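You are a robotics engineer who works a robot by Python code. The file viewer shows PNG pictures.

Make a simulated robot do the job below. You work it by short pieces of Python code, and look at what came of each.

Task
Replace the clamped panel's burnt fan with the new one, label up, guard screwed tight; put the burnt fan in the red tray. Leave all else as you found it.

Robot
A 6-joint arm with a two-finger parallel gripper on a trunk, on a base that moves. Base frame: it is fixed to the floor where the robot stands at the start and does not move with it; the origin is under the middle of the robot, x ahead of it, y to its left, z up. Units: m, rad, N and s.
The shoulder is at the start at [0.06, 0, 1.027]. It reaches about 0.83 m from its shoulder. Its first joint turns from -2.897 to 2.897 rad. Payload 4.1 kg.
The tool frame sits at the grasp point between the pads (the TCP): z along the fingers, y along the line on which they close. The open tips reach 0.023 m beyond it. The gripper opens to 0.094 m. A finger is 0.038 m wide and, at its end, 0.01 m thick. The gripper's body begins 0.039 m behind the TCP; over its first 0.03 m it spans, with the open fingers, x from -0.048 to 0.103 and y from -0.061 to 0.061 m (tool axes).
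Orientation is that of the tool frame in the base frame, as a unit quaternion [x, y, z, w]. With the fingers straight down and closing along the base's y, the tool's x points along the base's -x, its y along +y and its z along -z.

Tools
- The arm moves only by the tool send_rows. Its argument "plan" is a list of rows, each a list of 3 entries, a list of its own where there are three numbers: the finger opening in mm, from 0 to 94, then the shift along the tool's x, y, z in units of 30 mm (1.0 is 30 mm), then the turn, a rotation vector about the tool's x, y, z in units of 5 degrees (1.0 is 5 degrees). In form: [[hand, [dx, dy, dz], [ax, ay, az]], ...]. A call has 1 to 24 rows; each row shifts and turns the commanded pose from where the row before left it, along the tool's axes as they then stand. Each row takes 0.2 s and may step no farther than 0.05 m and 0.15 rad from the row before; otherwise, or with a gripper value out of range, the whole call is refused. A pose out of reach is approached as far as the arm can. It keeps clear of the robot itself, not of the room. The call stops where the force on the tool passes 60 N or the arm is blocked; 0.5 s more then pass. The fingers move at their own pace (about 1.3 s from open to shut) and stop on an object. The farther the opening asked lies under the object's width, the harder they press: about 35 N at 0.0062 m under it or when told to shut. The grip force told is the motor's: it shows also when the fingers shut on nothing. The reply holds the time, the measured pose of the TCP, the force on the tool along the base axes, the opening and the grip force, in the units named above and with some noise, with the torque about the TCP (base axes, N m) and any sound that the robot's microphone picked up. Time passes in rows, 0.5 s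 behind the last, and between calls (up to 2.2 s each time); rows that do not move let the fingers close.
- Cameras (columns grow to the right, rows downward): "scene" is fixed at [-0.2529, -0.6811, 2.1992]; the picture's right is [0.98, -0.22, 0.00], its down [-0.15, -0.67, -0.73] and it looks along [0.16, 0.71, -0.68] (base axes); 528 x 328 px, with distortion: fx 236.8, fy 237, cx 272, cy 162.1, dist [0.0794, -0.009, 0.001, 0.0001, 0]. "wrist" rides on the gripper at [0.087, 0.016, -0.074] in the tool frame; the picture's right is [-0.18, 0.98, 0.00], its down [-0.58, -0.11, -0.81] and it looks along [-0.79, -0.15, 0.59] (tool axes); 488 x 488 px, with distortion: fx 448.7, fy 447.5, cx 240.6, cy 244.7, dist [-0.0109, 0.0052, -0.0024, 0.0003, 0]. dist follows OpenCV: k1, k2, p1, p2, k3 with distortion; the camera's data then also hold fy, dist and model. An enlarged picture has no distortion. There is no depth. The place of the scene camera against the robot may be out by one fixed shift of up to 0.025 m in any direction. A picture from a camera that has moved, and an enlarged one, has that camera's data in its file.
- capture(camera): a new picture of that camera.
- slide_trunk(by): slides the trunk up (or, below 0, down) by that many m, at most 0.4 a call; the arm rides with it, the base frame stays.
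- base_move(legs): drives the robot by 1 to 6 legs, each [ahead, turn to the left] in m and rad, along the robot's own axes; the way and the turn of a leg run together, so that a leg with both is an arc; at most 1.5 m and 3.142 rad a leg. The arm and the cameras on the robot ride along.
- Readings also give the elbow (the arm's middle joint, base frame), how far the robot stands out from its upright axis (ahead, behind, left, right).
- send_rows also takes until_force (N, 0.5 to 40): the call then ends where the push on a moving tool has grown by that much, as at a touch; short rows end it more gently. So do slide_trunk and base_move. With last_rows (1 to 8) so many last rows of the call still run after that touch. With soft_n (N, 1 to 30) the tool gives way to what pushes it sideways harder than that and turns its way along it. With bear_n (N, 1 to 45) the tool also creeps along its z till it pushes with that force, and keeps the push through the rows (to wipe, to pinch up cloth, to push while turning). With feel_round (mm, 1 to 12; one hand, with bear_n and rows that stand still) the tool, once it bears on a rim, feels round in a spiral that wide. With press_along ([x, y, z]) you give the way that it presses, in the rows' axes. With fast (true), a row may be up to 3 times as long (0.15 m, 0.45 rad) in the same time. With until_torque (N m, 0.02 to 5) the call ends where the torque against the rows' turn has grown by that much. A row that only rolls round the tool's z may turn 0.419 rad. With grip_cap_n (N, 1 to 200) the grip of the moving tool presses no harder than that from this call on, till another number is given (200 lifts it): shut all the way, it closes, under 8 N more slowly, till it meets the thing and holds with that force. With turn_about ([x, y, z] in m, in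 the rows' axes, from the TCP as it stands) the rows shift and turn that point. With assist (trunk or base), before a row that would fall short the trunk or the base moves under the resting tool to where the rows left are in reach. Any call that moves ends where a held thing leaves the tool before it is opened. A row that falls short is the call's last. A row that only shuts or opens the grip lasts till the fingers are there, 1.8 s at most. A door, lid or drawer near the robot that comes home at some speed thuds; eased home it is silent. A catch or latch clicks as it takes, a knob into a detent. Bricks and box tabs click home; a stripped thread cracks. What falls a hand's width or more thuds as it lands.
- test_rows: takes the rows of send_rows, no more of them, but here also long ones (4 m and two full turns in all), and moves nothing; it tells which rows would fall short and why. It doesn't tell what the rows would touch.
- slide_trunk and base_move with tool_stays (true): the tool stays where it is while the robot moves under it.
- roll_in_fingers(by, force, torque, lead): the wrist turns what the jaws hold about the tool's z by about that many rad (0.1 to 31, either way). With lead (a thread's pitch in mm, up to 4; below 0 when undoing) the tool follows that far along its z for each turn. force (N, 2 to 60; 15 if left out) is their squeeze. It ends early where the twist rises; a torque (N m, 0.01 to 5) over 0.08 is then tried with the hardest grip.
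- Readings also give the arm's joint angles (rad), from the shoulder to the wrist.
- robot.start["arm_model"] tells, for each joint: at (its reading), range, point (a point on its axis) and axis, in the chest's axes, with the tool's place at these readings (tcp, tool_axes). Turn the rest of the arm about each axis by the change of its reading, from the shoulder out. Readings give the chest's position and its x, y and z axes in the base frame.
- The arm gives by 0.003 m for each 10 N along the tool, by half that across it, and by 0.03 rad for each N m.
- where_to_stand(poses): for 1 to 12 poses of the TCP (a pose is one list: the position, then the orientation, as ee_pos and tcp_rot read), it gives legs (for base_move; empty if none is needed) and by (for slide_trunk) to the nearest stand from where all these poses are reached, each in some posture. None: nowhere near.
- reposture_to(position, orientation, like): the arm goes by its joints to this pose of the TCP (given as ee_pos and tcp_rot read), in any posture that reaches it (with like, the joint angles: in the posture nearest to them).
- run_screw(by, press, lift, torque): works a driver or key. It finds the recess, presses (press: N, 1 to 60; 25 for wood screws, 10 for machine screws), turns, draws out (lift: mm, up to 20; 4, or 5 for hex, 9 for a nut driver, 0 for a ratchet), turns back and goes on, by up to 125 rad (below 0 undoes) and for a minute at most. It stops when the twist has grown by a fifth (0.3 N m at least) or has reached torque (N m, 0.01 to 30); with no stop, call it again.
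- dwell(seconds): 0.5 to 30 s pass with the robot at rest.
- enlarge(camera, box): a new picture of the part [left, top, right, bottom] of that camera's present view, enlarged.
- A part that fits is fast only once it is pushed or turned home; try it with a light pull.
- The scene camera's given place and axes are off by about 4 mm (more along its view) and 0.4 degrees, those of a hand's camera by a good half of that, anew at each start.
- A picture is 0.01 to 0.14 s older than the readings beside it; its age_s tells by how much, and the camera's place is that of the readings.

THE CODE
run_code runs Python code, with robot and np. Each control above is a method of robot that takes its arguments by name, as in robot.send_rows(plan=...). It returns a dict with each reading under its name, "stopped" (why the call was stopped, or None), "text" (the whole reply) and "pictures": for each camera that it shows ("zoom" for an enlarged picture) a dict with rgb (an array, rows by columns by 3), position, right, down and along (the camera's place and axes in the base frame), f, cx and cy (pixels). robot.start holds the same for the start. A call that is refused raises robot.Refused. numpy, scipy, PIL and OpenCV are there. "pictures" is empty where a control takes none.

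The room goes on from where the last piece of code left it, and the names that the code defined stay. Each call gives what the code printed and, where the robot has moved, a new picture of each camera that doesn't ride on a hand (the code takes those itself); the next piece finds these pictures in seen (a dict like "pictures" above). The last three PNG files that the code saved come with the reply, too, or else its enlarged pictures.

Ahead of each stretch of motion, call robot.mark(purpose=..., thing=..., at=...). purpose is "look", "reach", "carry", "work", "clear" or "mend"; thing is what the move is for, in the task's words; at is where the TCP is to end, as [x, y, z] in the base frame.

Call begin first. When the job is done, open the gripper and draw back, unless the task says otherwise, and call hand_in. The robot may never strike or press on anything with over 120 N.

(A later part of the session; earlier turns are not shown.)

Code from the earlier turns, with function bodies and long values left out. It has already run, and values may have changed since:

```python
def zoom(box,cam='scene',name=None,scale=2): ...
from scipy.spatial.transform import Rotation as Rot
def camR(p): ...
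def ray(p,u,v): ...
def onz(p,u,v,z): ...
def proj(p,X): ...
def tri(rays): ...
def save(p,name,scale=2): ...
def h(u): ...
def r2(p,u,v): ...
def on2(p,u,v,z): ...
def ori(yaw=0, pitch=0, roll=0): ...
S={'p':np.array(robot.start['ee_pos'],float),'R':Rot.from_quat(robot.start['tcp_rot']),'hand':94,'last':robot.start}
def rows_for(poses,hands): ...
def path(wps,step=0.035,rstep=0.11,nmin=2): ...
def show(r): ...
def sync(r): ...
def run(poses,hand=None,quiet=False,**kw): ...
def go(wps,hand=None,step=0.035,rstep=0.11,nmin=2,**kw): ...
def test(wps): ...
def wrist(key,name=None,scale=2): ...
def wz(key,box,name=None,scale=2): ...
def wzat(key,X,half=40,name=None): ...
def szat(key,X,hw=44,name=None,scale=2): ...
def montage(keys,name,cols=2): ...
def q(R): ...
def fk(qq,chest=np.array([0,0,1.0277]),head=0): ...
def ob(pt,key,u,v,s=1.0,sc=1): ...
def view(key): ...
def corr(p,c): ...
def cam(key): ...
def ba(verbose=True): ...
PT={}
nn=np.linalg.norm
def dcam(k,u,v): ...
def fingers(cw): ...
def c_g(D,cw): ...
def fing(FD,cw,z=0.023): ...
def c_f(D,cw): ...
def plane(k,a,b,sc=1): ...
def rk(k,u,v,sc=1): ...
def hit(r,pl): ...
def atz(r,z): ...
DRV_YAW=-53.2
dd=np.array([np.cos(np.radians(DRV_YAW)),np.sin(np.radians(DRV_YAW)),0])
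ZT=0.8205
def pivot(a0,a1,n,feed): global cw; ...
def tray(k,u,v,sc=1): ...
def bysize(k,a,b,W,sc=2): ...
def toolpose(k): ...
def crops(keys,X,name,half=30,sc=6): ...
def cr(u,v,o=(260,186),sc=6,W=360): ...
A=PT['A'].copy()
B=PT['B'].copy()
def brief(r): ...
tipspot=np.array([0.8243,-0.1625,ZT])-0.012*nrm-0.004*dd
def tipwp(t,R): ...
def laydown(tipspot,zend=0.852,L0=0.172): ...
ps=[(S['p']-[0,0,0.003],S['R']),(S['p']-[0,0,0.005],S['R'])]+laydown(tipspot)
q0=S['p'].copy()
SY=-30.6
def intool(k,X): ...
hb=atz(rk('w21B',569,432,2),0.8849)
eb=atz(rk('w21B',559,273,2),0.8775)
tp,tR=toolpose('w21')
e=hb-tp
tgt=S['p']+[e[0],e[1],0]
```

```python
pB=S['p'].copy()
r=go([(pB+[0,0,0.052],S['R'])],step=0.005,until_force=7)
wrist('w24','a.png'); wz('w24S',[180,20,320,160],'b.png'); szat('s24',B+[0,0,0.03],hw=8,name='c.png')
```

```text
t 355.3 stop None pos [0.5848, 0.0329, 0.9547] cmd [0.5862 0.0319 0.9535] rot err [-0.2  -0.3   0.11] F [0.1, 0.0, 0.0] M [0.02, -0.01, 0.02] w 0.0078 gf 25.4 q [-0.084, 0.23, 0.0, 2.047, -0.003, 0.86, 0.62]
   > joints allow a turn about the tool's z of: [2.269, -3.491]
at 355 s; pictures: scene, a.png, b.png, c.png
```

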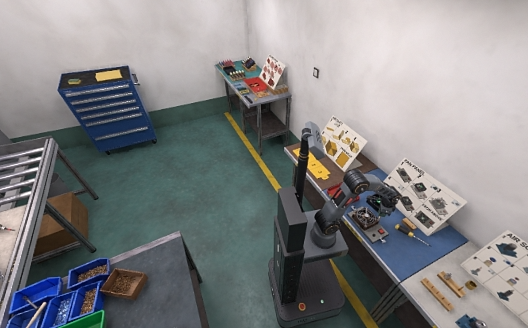

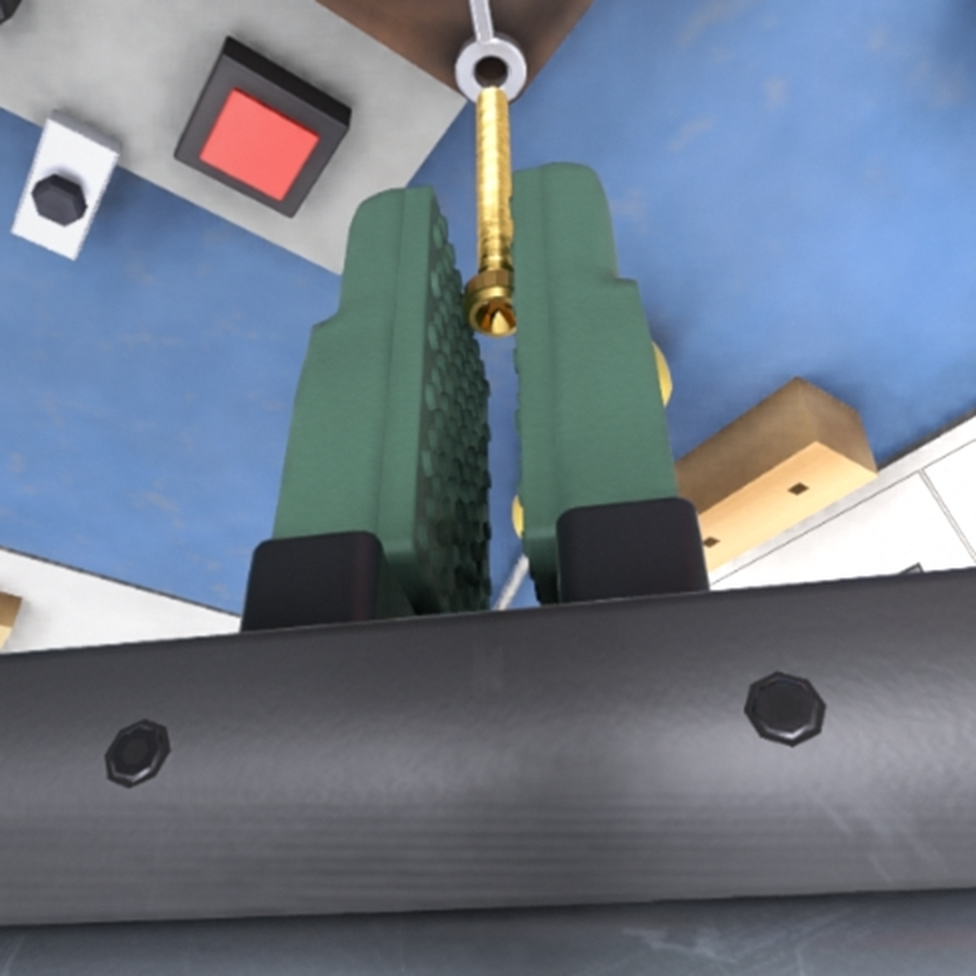

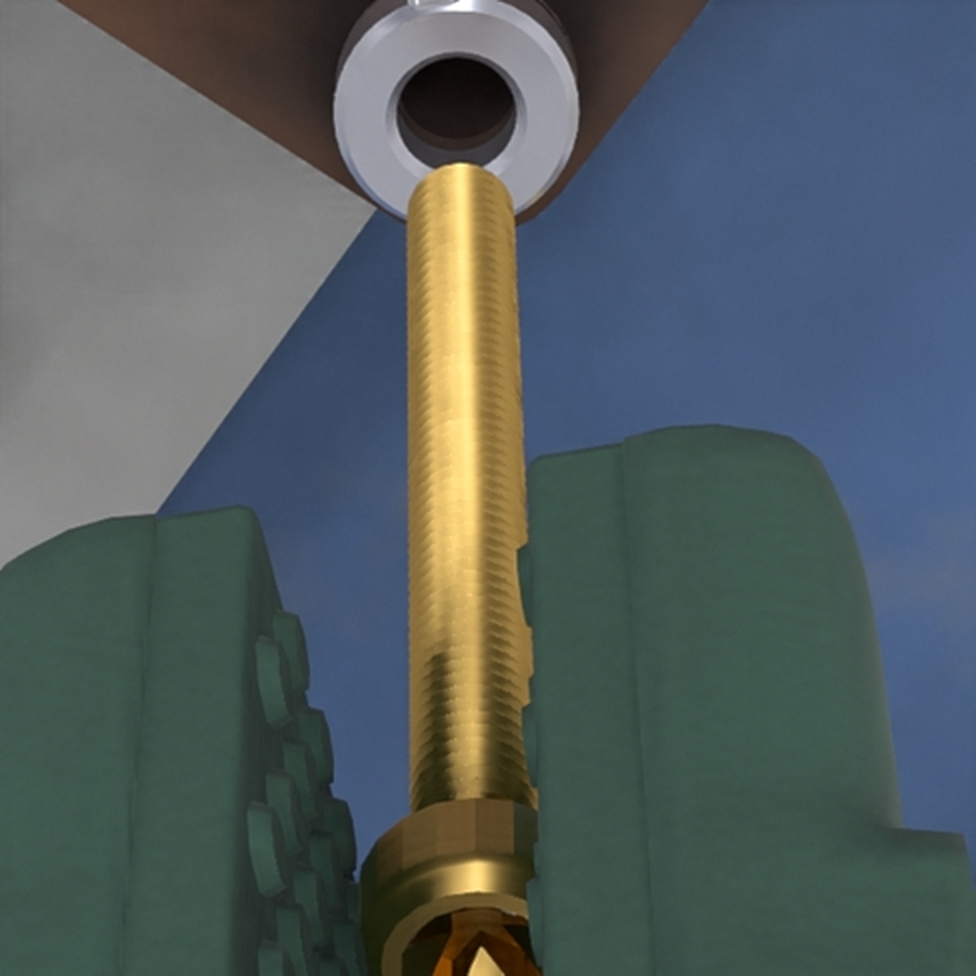

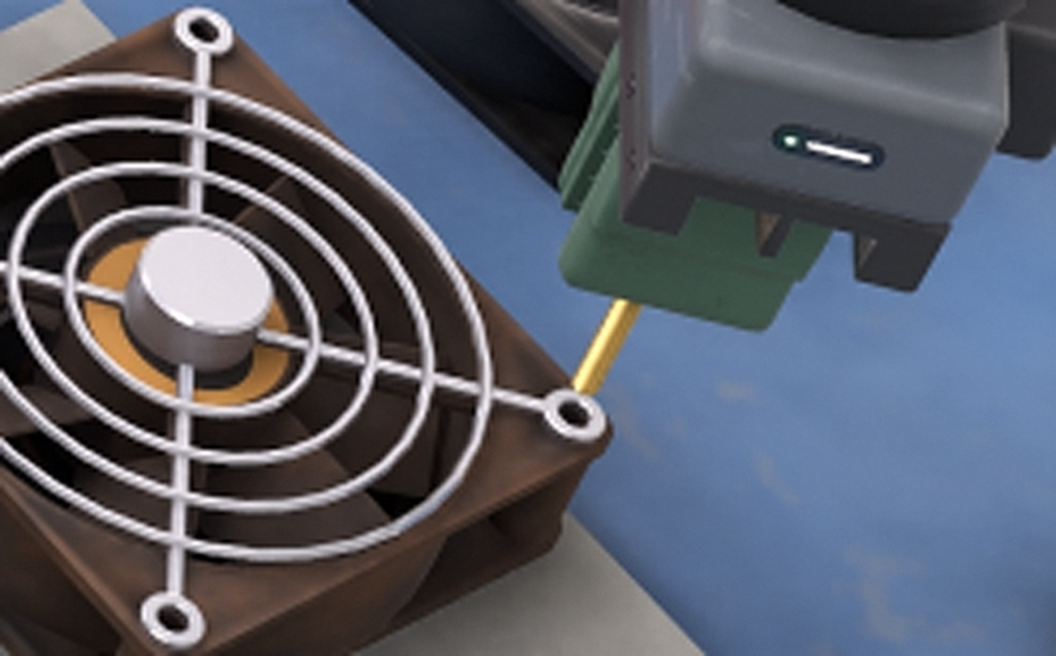

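```python
X,e=tri([rk('w24S',461,204,2),rk('s24',585,388,2)]); E,e2=tri([rk('w24S',457,112,2),rk('s24',574,412,2)]); print(X,e,E,e2)
X=X+(atz(rk('w24S',461,204,2),X[2]-E[2]+0.8775)-X)
ST=intool('w24',X); print('tip in tool',ST)
print('shank',nn(atz(rk('w24S',407,210,2),X[2])-atz(rk('w24S',515,210,2),X[2])),'eye hole',nn(atz(rk('w24S',397,112,2),.877)-atz(rk('w24S',517,112,2),.877)),'block hole',nn(atz(rk('w8K',737,19),.8485)-atz(rk('w8K',760,45),.8485)),nn(atz(rk('w8K',791,21),.8485)-atz(rk('w8K',760,45),.8485)))
H1,H2=PT['H1'].copy(),PT['H2'].copy()
RS=ori(SY); tg=H2+[0,0,0.006]-RS.apply(ST)
test([(tg,RS),(tg-[0,0,0.03],RS)])
robot.mark(purpose='carry',thing='far guard screw to the wooden block',at=(tg-[0,0,0.03]).tolist())
r=go([([0.68,0.0,0.955],RS),(tg+[-0.012,0.004,0.014],RS),(tg,RS)],step=0.028)
wrist('w25'); wz('w25S',[206,5,286,85],'a.png'); szat('s25',H2+[0,0,0.02],hw=8,name='c.png')
```

```text
[0.5853 0.0347 0.8854] [0.00040330211971976234, 0.00040330211971977866] [0.5854 0.0345 0.8771] [0.00028343624772954665, 0.00028343624772957657]
tip in tool [0.0012 0.0001 0.0692]
shank 0.005143324596588687 eye hole 0.005913742420959371 block hole 0.005353409949885245 0.005502826416139261
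every row is in reach
t 357.6 stop None pos [0.7863, -0.0285, 0.9251] cmd [ 0.786  -0.0318  0.9238] rot err [-0.06 -0.22  0.11] F [-0.3, 0.8, 0.2] M [0.02, -0.01, 0.05] w 0.0078 gf 25.6 q [0.052, 0.867, 0.0, 1.107, -0.002, 1.164, 0.482]
   > joints allow a turn about the tool's z of: [2.443, -3.491]
at 358 s; pictures: scene, a.png, c.png
```

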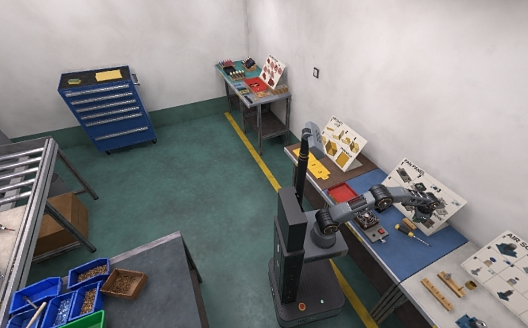

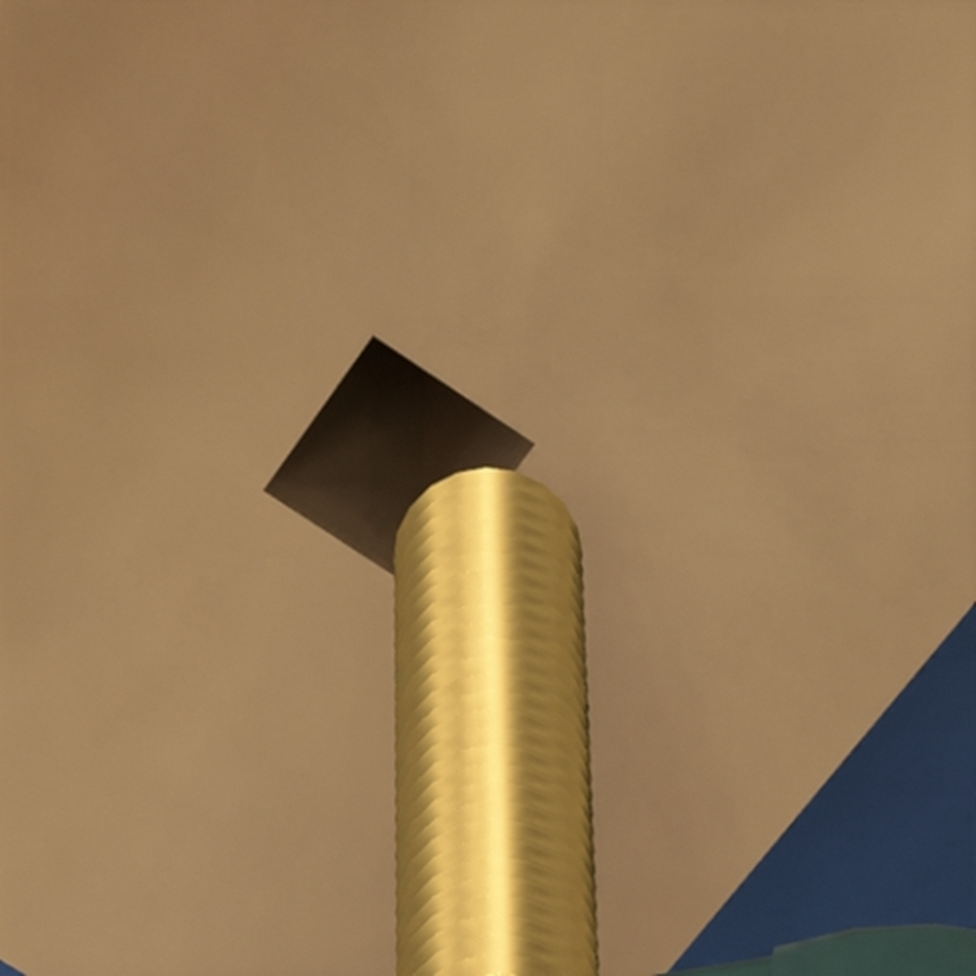

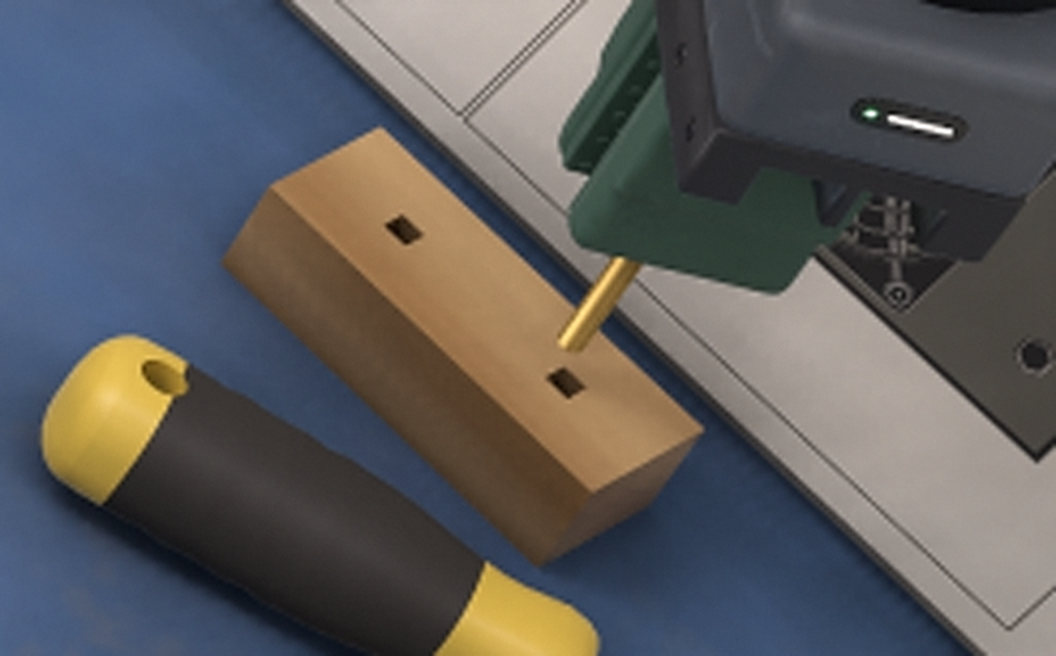

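```python
def rel(kw,ks,tw,ts,hw_,hs,sw=2,ss=2):
    T,e1=tri([rk(kw,*tw,sw),rk(ks,*ts,ss)]); H,e2=tri([rk(kw,*hw_,sw),rk(ks,*hs,ss)])
    print('tip',T,'hole',H,'res',np.round([e1[0]*1e3,e2[0]*1e3],2),'tip-hole mm',(T-H)*1e3); return T-H
e=rel('w25S','s25',(487,542),(570,343),(399,467),(566,383))
tp,tR=toolpose('w25'); zt=(tp+tR.apply(ST))[2]
e1=atz(rk('w25S',487,542,2),zt)-atz(rk('w25S',399,467,2),H2[2]); print(e1*1e3)
e=(e+e1)/2
r=go([(S['p']-[e[0],e[1],e[2]-0.002],RS)],step=0.003)
wrist('w26'); wz('w26S',[206,5,286,85],'a.png'); szat('s26',H2+[0,0,0.02],hw=8); crops(['s25','s26'],H2,'b.png',half=30,sc=8)
print(toolpose('w26')[0]-tp)
```

```text
tip [ 0.7848 -0.0273  0.857 ] hole [ 0.7853 -0.031   0.8481] res [0.07 0.04] tip-hole mm [-0.5496  3.7054  8.92  ]
[-0.2812  3.4364  8.0577]
t 358.8 stop None pos [0.7853, -0.0323, 0.9185] cmd [ 0.7864 -0.0354  0.9173] rot err [-0.06 -0.22  0.11] F [-0.5, -0.5, 0.0] M [0.02, 0.03, -0.02] w 0.0078 gf 25.6 q [0.059, 0.88, 0.0, 1.108, -0.002, 1.152, 0.475]
   > joints allow a turn about the tool's z of: [2.443, -3.491]
s25 origin 253 161
s26 origin 253 161
[-0.0002 -0.0045 -0.0078]
at 359 s; pictures: scene, a.png, b.png
```

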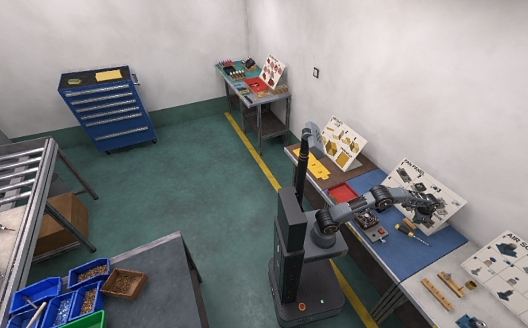

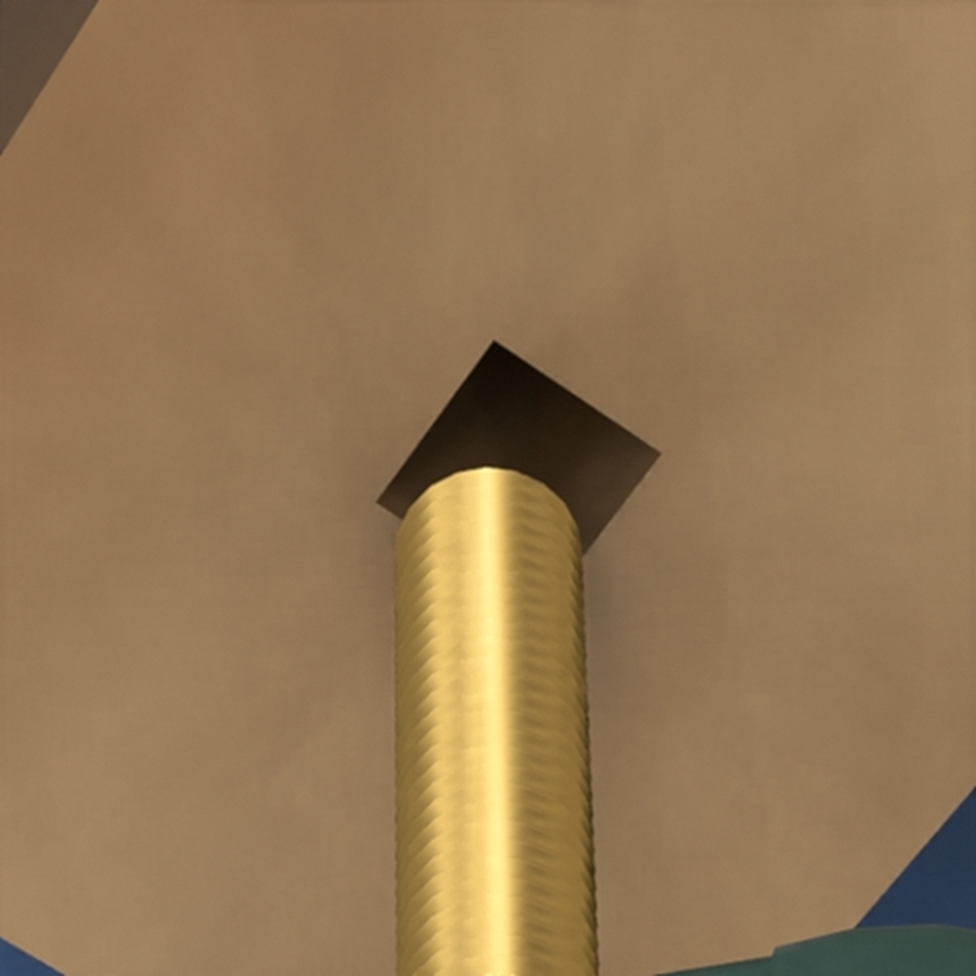

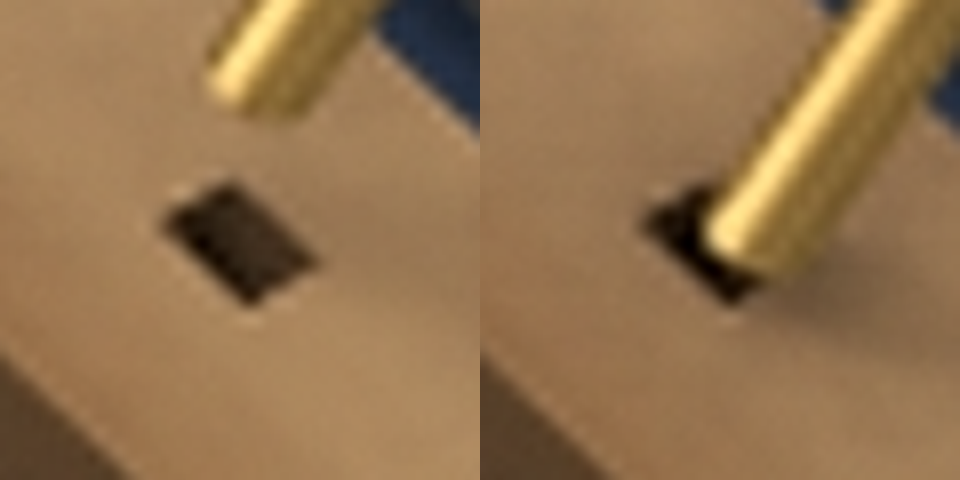

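```python
def c8(u,v,o): return cr(u,v,o,8,480)
e=rel('w26S','s26',(487,542),c8(757,232,(253,161)),(518.5,477.5),c8(241,243,(253,161)),2,1)
tp=toolpose('w26')[0]
r=go([(S['p']-[e[0],e[1],e[2]-0.0012],RS)],step=0.003)
wrist('w27'); wz('w27S',[206,5,286,85],'a.png'); szat('s27',H2+[0,0,0.02],hw=8); crops(['s26','s27'],H2,'b.png',half=30,sc=8)
print(toolpose('w27')[0]-tp)
```

```text
tip [ 0.7849 -0.0317  0.8503] hole [ 0.7849 -0.0307  0.8478] res [0.72 0.51] tip-hole mm [-0.0508 -1.0209  2.4988]
t 359.3 stop None pos [0.7871, -0.0324, 0.9175] cmd [ 0.7864 -0.0344  0.916 ] rot err [-0.06 -0.22  0.22] F [0.7, -0.7, -0.5] M [-0.01, 0.03, 0.03] w 0.0078 gf 26.0 q [0.058, 0.881, 0.0, 1.108, -0.002, 1.15, 0.476]
   > joints allow a turn about the tool's z of: [2.443, -3.491]
s26 origin 253 161
s27 origin 253 161
[0.0013 0.0015 0.0002]
at 359 s; pictures: scene, a.png, b.png
```

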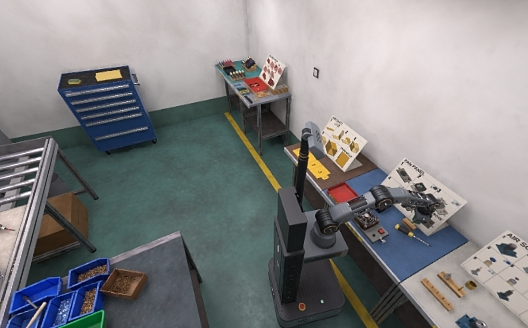

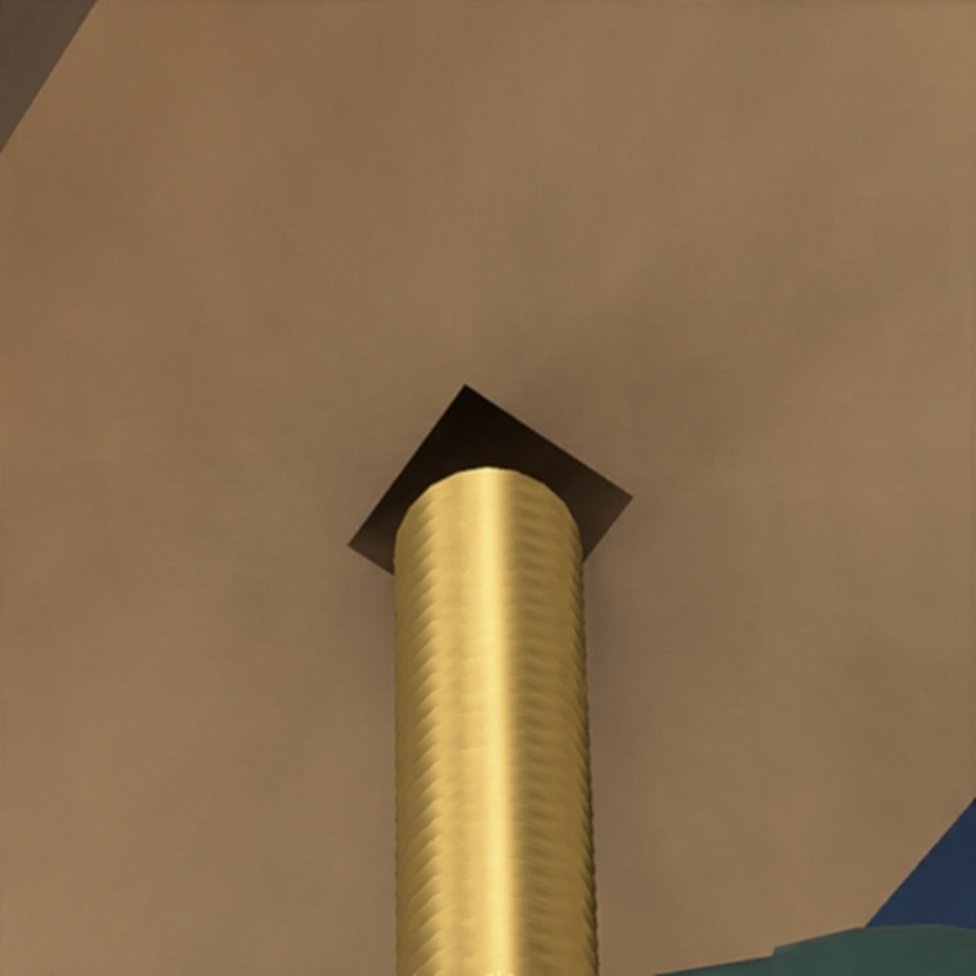

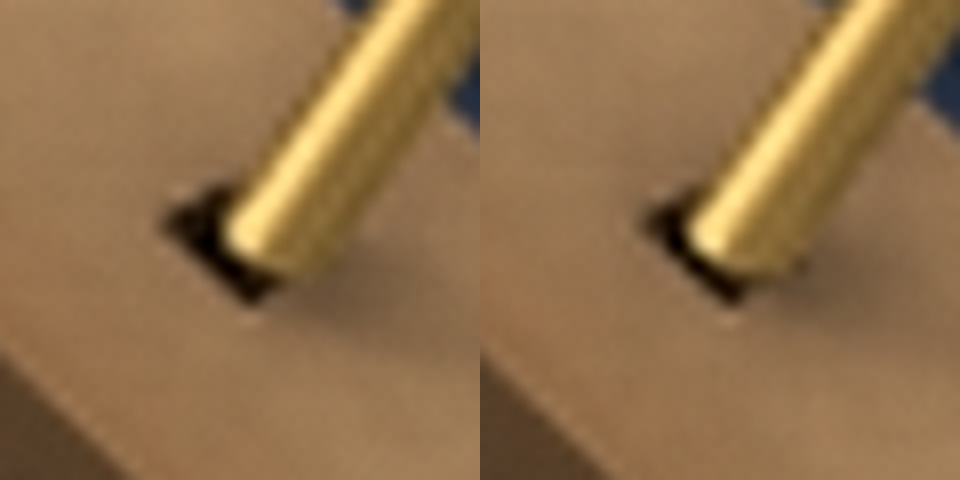

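```python
pH2=S['p'].copy()
r=go([(pH2-[0,0,0.030],RS)],step=0.0025,until_force=3)
wrist('w28','a.png',1); szat('s28',H2+[0,0,0.02],hw=8,name='b.png')
```

```text
t 362.4 stop stopped in row 13: the force on the tool changed by as much as was asked; the commanded pose now lies on the row's line, as far along as the tool got pos [0.787, -0.0319, 0.8935] cmd [ 0.7864 -0.0344  0.886 ] rot err [-0.06 -0.22  0.22] F [0.6, 0.9, 0.2] M [0.0, -0.01, 0.0] w 0.0078 gf 25.7 q [0.059, 0.915, 0.0, 1.121, -0.002, 1.103, 0.476]
   > joints allow a turn about the tool's z of: [2.443, -3.491]
   > stopped in row 13: the force on the tool changed by as much as was asked; the commanded pose now lies on the row's line, as far along as the tool got
at 362 s; pictures: scene, a.png, b.png
```

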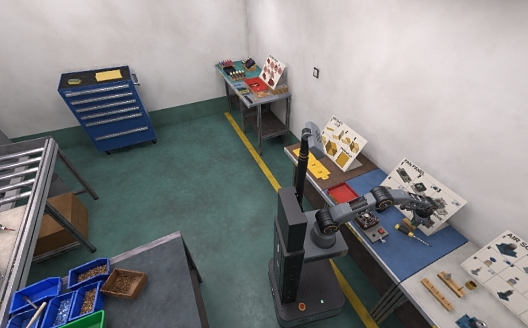

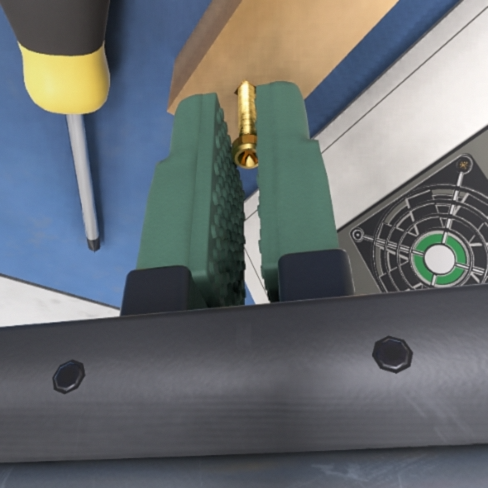

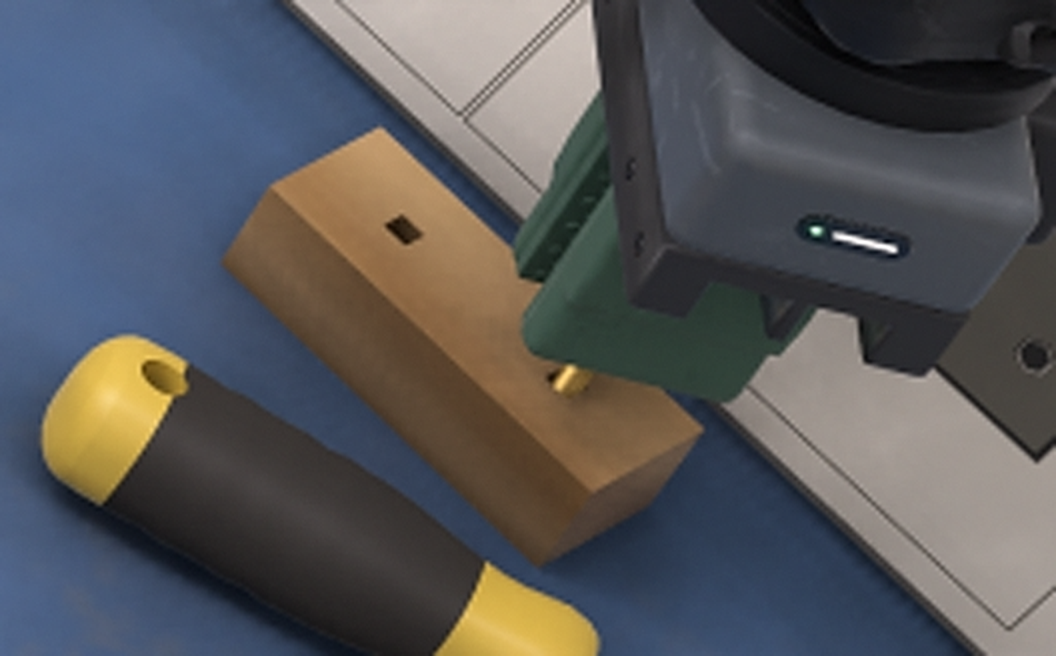

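```python
def run(poses,hand=None,quiet=False,**kw):
    if hand is None: hand=S['hand']
    hands=list(hand) if np.ndim(hand) else [hand]*len(poses)
    for i in range(0,len(poses),24):
        ps=poses[i:i+24]; hs=hands[i:i+24]; prev=(S['p'].copy(),S['R'])
        r=robot.send_rows(plan=rows_for(ps,hs),**kw)
        S['p'],S['R']=np.array(ps[-1][0],float),ps[-1][1]; S['hand']=hs[-1]; S['last']=r
        if r['stopped']:
            if "row's line" in r['stopped']:
                X=np.array(r['ee_pos']); best=None; al=[prev]+list(ps)
                for (a,Ra),(b,Rb) in zip(al[:-1],al[1:]):
                    a=np.array(a);b=np.array(b); t=np.clip((X-a)@(b-a)/max((b-a)@(b-a),1e-12),0,1); c=a+t*(b-a)
                    if best is None or nn(c-X)<best[0]: best=(nn(c-X),c,Ra*Rot.from_rotvec((Ra.inv()*Rb).as_rotvec()*t))
                S['p'],S['R']=best[1],best[2]
            else: sync(r)
            show(r); break
        if not quiet: show(r)
    return r
S['p']=np.array([pH2[0],pH2[1],0.893]); S['R']=RS; pH2in=S['p'].copy()
robot.mark(purpose='clear',thing='far guard screw',at=(pH2in+[0,0,0.025]).tolist())
r=run([(pH2in,RS)],hand=20,quiet=True)
ga=np.array([A[0]+0.0003,A[1]-0.001,0.915])
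robot.mark(purpose='reach',thing='near guard screw',at=[ga[0],ga[1],0.9015])
r=go([(pH2in+[-0.003,0.001,0.025],RS),([0.68,0.01,0.94],RS),([0.52,0.078,0.94],RS),(ga+[0.006,-0.003,0.012],RS),(ga,RS)],step=0.035)
wrist('w29','a.png',1); wzat('w29A',A+[0,0,0.003],60,'b.png')
```

```text
t 366.5 stop None pos [0.4546, 0.11, 0.9154] cmd [0.4571 0.1089 0.915 ] rot err [-0.28 -0.16  0.11] F [-0.4, -0.4, -0.6] M [0.01, 0.01, -0.01] w 0.02 gf 0.0 q [-0.405, 0.024, 0.0, 2.464, -0.007, 0.649, 0.944]
   > joints allow a turn about the tool's z of: [2.094, -3.84]
at 366 s; pictures: scene, a.png, b.png
```

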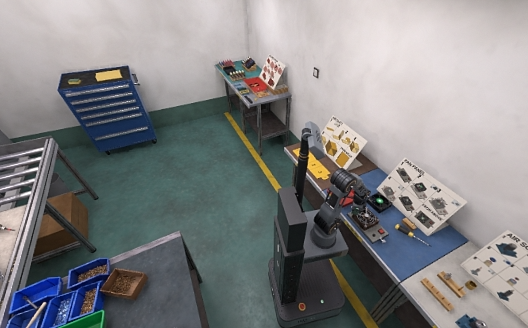

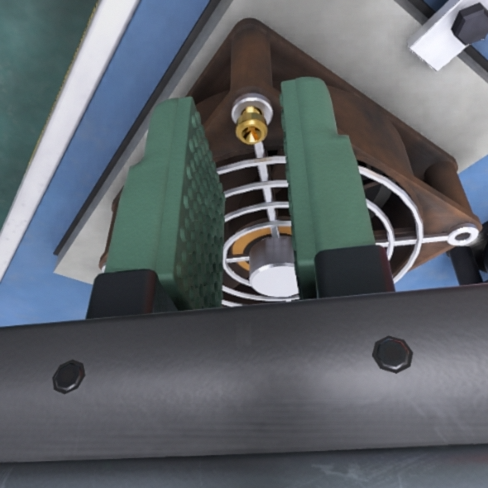

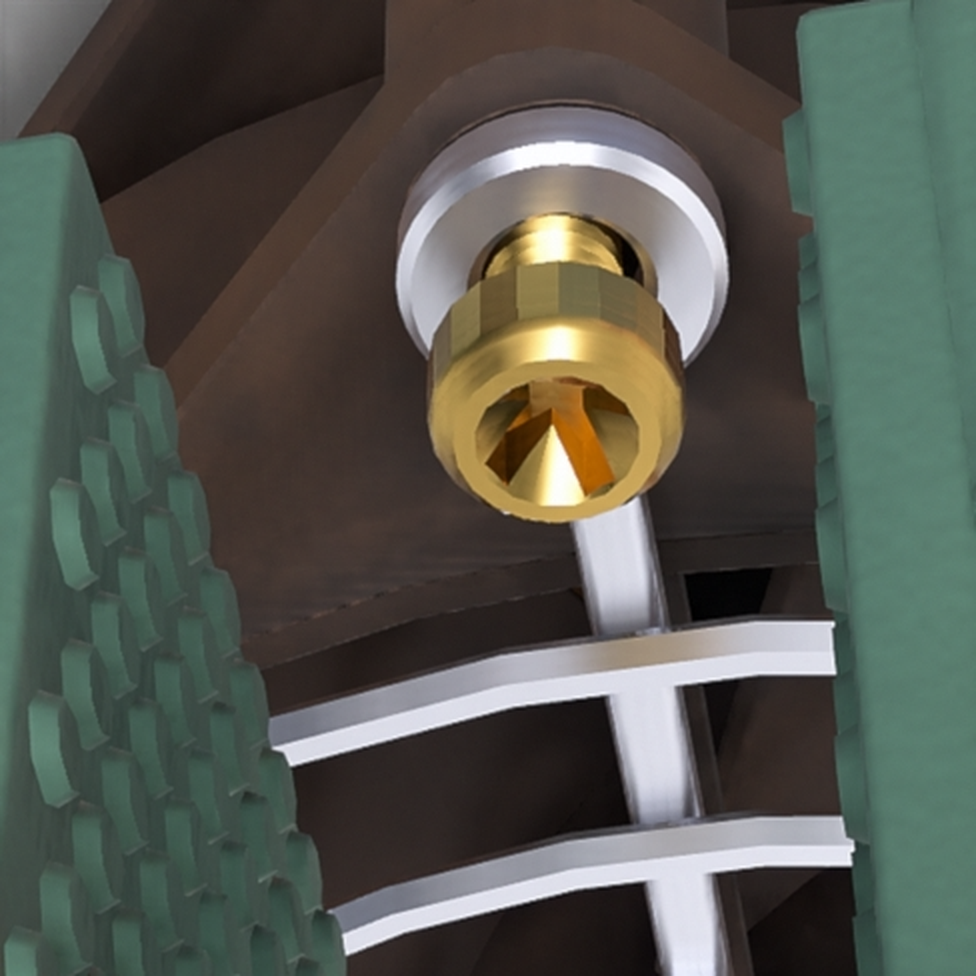

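```python
ha=atz(rk('w29A',556,442,2),0.8855); ea=atz(rk('w29A',562,281,2),0.8775)
tp,tR=toolpose('w29'); print(ha,ea,tp,intool('w29',ha))
e=ha-tp; tgt=S['p']+[e[0]*.8,e[1]*.8,0]; tgt[2]=0.9015
r=go([(tgt,RS)],step=0.004,until_force=4)
wrist('w30'); wzat('w30A',ha,60)
robot.mark(purpose='work',thing='near guard screw: pinch and draw out',at=(tgt+[0,0,0.055]).tolist())
r=run([(S['p'],S['R'])]*2,hand=0,grip_cap_n=20)
wrist('w31'); wzat('w31A',ha,60); montage(['w30A','w31A'],'a.png')
pA=S['p'].copy()
if 0.007<r['grip_width']<0.0095:
    r=go([(pA+[0,0,0.055],RS)],step=0.005,until_force=7)
    wrist('w32'); wz('w32S',[206,5,286,85],'b.png'); szat('s32',A+[0,0,0.03],hw=8,name='c.png')
```

```text
[0.4574 0.1099 0.8855] [0.4571 0.1106 0.8775] [0.4551 0.1104 0.9156] [-0.002   0.0007  0.0301]
t 367.8 stop None pos [0.4587, 0.1091, 0.9021] cmd [0.4589 0.1085 0.9015] rot err [-0.2  -0.3   0.22] F [1.3, 0.5, 3.0] M [-0.07, -0.06, -0.02] w 0.02 gf 0.0 q [-0.398, 0.073, 0.0, 2.464, -0.007, 0.6, 0.937]
   > joints allow a turn about the tool's z of: [2.094, -3.84]
t 369.6 stop None pos [0.4582, 0.1088, 0.9021] cmd [0.4589 0.1085 0.9015] rot err [ 0.08 -0.14  0.11] F [-0.6, -2.8, 4.2] M [-0.08, 0.01, -0.05] w 0.0081 gf 25.9 q [-0.396, 0.073, 0.0, 2.464, -0.002, 0.602, 0.93]
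   > mean force: [-0.34, -0.71, 2.18]
   > joints allow a turn about the tool's z of: [2.094, -3.84]
t 372.7 stop None pos [0.4582, 0.109, 0.9554] cmd [0.4589 0.1085 0.9565] rot err [ 0.08 -0.14  0.22] F [0.3, -0.8, -0.2] M [-0.04, -0.02, 0.01] w 0.0081 gf 26.3 q [-0.393, -0.075, 0.0, 2.416, 0.002, 0.798, 0.923]
   > joints allow a turn about the tool's z of: [2.094, -3.84]
at 373 s; pictures: scene, a.png, b.png, c.png
```

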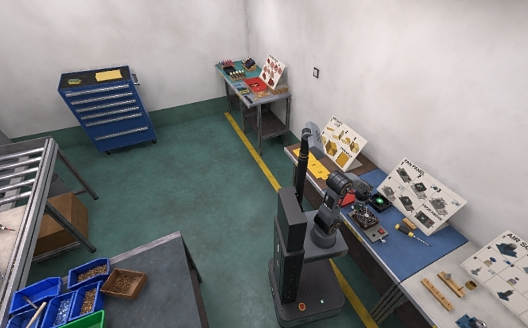

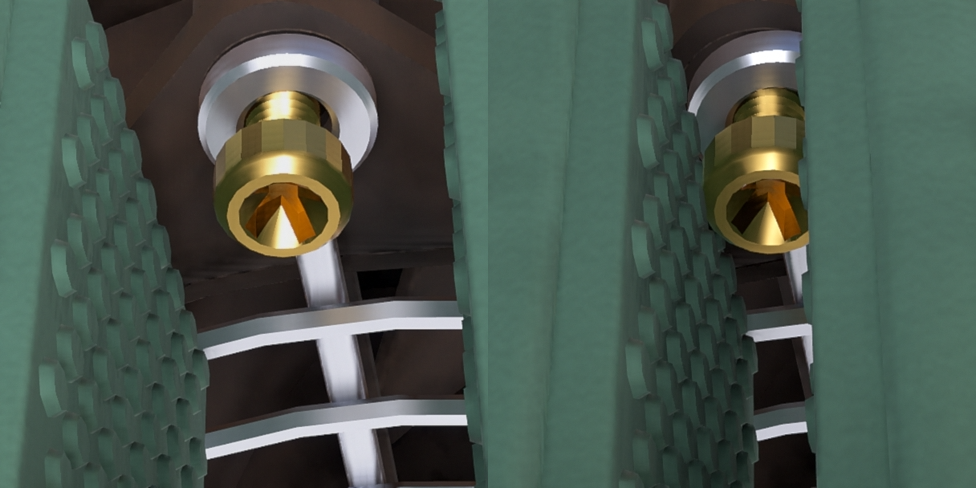

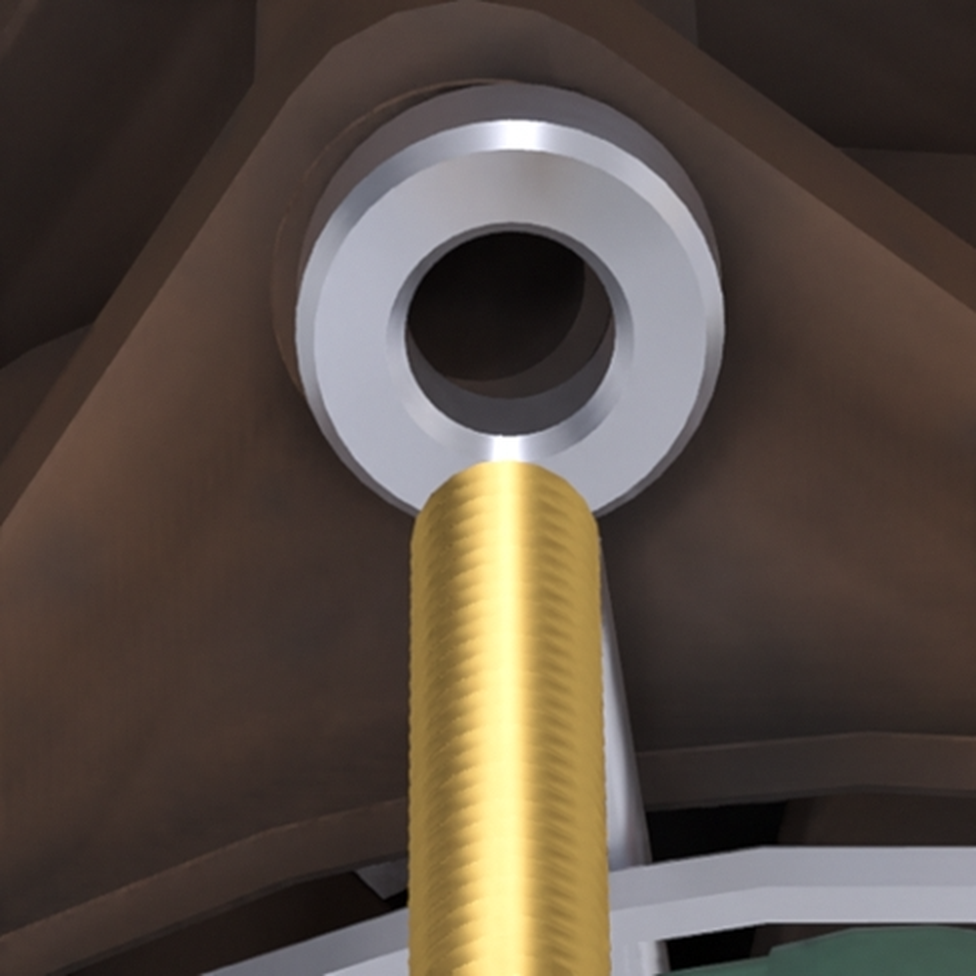

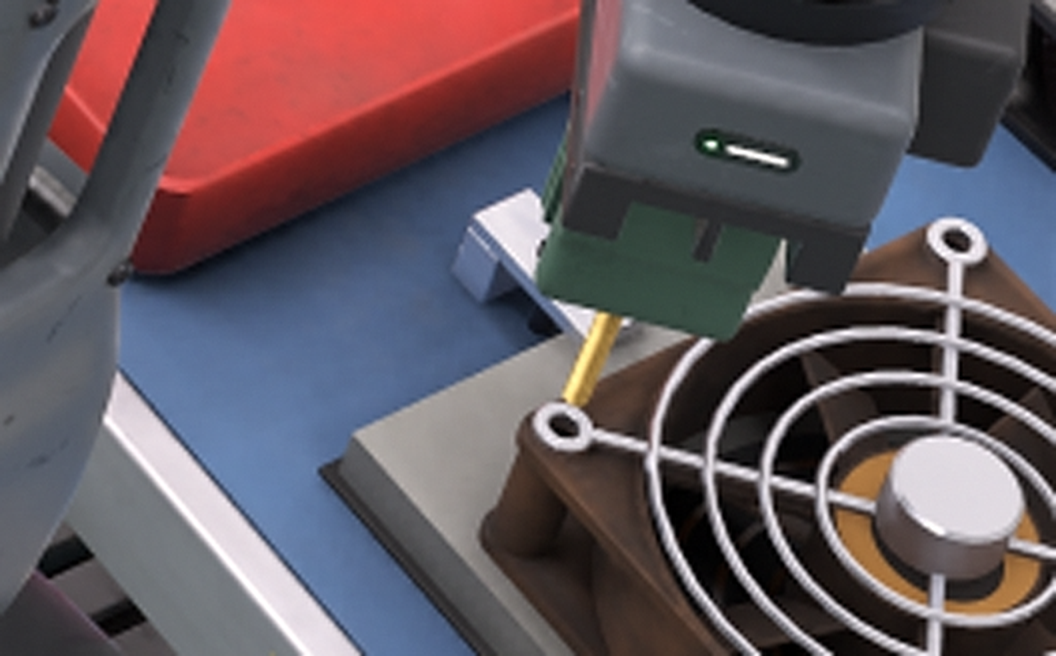

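```python
def tipt(k,u,v,z=0.0692,sc=2):
    o,d=tray(k,u,v,sc); return o+d*(z-o[2])/d[2]
STB=tipt('w27S',487,542); STA=tipt('w32S',506,535); print(STB,STA)
pH1=pH2+(H1-H2)-RS.apply(STA-STB); pH1[2]=pH2[2]+0.002
robot.mark(purpose='carry',thing='near guard screw to the wooden block',at=(pH1-[0,0,0.025]).tolist())
r=go([([0.48,0.106,0.974],RS),([0.65,0.05,0.968],RS),(pH1+[-0.012,0.004,0.016],RS),(pH1,RS)],step=0.032)
wrist('w33'); wz('w33S',[206,5,286,85],'a.png'); szat('s33',H2+[0,0,0.02],hw=8); crops(['s25','s33'],H1,'b.png',half=30,sc=8)
```

```text
[0.0011 0.     0.0692] [0.0012 0.0006 0.0692]
t 375.8 stop None pos [0.7759, 0.0064, 0.9189] cmd [0.7763 0.0039 0.918 ] rot err [ 0.08 -0.14  0.22] F [0.5, 0.8, 0.3] M [-0.03, 0.03, 0.03] w 0.0081 gf 26.0 q [-0.003, 0.841, 0.0, 1.178, 0.003, 1.122, 0.538]
   > joints allow a turn about the tool's z of: [2.443, -3.491]
s25 origin 172 85
s33 origin 172 85
at 376 s; pictures: scene, a.png, b.png
```

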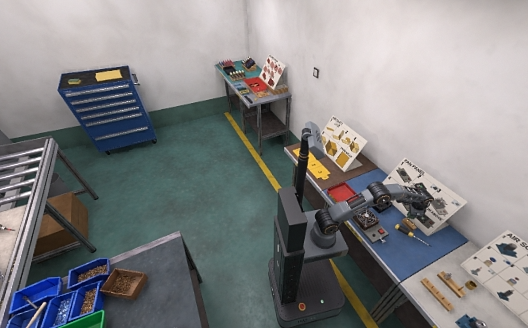

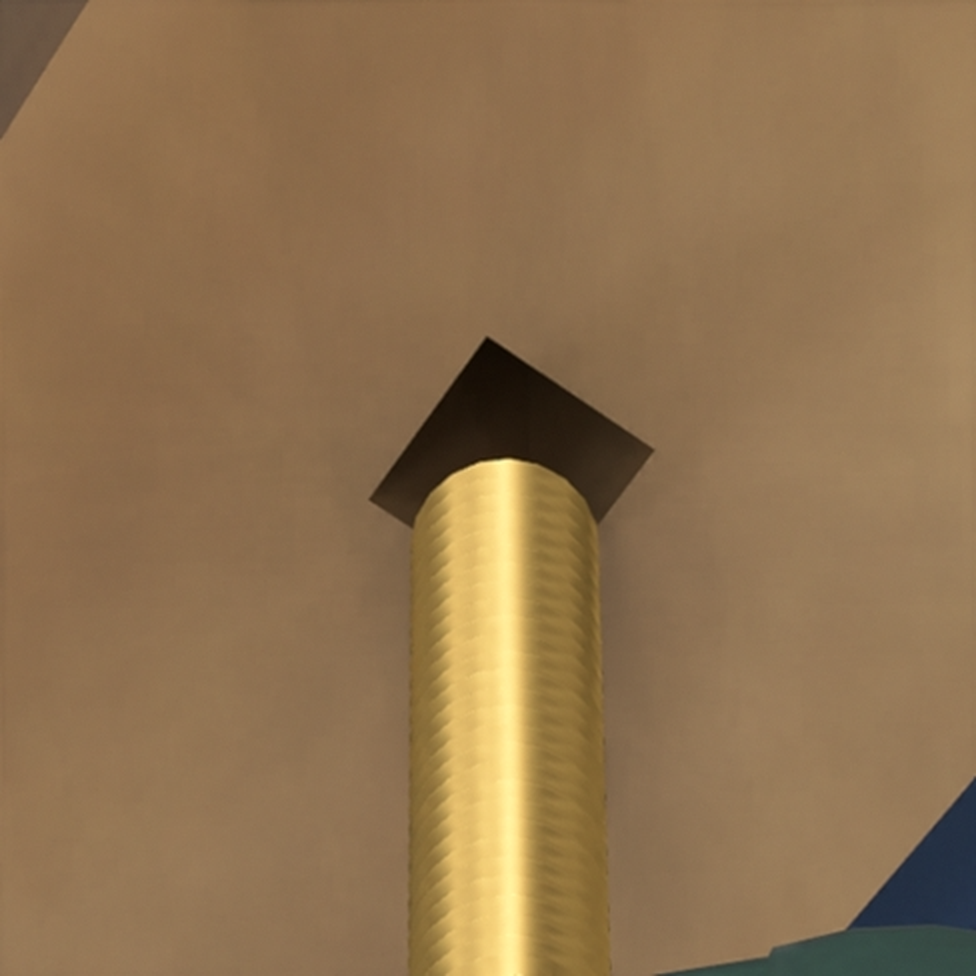

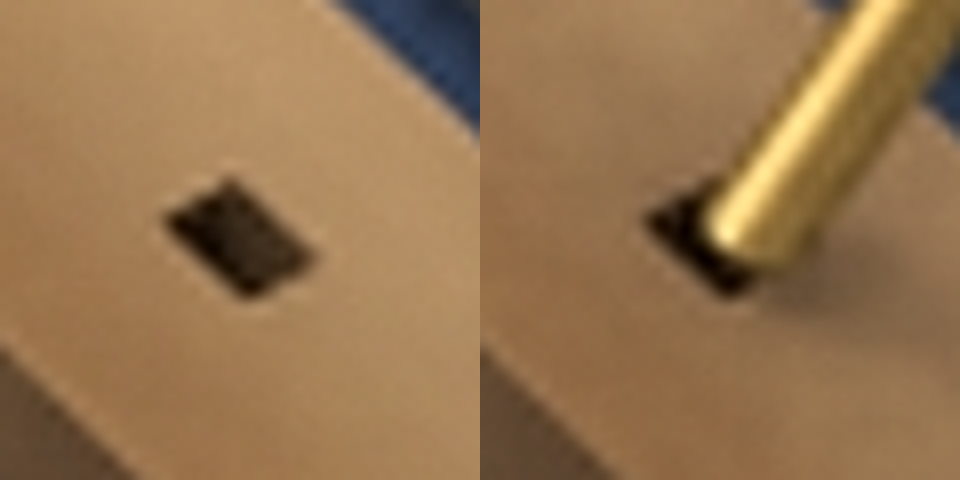

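```python
e0=rel('w27S','s27',(487,542),c8(744,233,(253,161)),(490.5,521),c8(241,243,(253,161)),2,1)
e=rel('w33S','s33',(506,534),c8(757,222,(172,85)),(511.5,474),c8(240,238,(172,85)),2,1)
de=e-e0*0.5; de[2]=0
pH1=pH1-de
r=go([(pH1-[0,0,0.001],RS),(pH1-[0,0,0.030],RS)],step=0.0025,until_force=3)
pH1in=S['p'].copy()
wrist('w34','a.png',1); szat('s34',H2+[0,0,0.02],hw=8,name='b.png')
KN,e=tri([rk('w1H',408,570,2),rk('s11',311,463,3),rk('w16Kn',272,777)]); print(KN,e, nn(atz(rk('w1H',233,570,2),KN[2])-atz(rk('w1H',579,550,2),KN[2])))
```

```text
tip [ 0.7864 -0.0308  0.8485] hole [ 0.7861 -0.0305  0.8474] res [0.15 0.18] tip-hole mm [ 0.2558 -0.229   1.0781]
tip [0.7764 0.0079 0.8495] hole [0.7758 0.0085 0.8475] res [0.28 0.03] tip-hole mm [ 0.5462 -0.5941  2.0585]
t 379.1 stop stopped in row 14: the force on the tool changed by as much as was asked; the commanded pose now lies on the row's line, as far along as the tool got pos [0.7755, 0.0059, 0.8922] cmd [0.7759 0.0044 0.8922] rot err [ 0.05 -0.25  0.22] F [0.6, -0.1, 1.6] M [0.02, -0.01, -0.01] w 0.0081 gf 26.1 q [-0.005, 0.873, 0.0, 1.199, 0.003, 1.066, 0.538]
   > joints allow a turn about the tool's z of: [2.443, -3.491]
   > stopped in row 14: the force on the tool changed by as much as was asked; the commanded pose now lies on the row's line, as far along as the tool got
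[0.5224 0.0722 0.8896] [0.0006178980482875344, 0.0008190742756074318, 0.000819474273616994] 0.025991635084714994
at 379 s; pictures: scene, a.png, b.png
```

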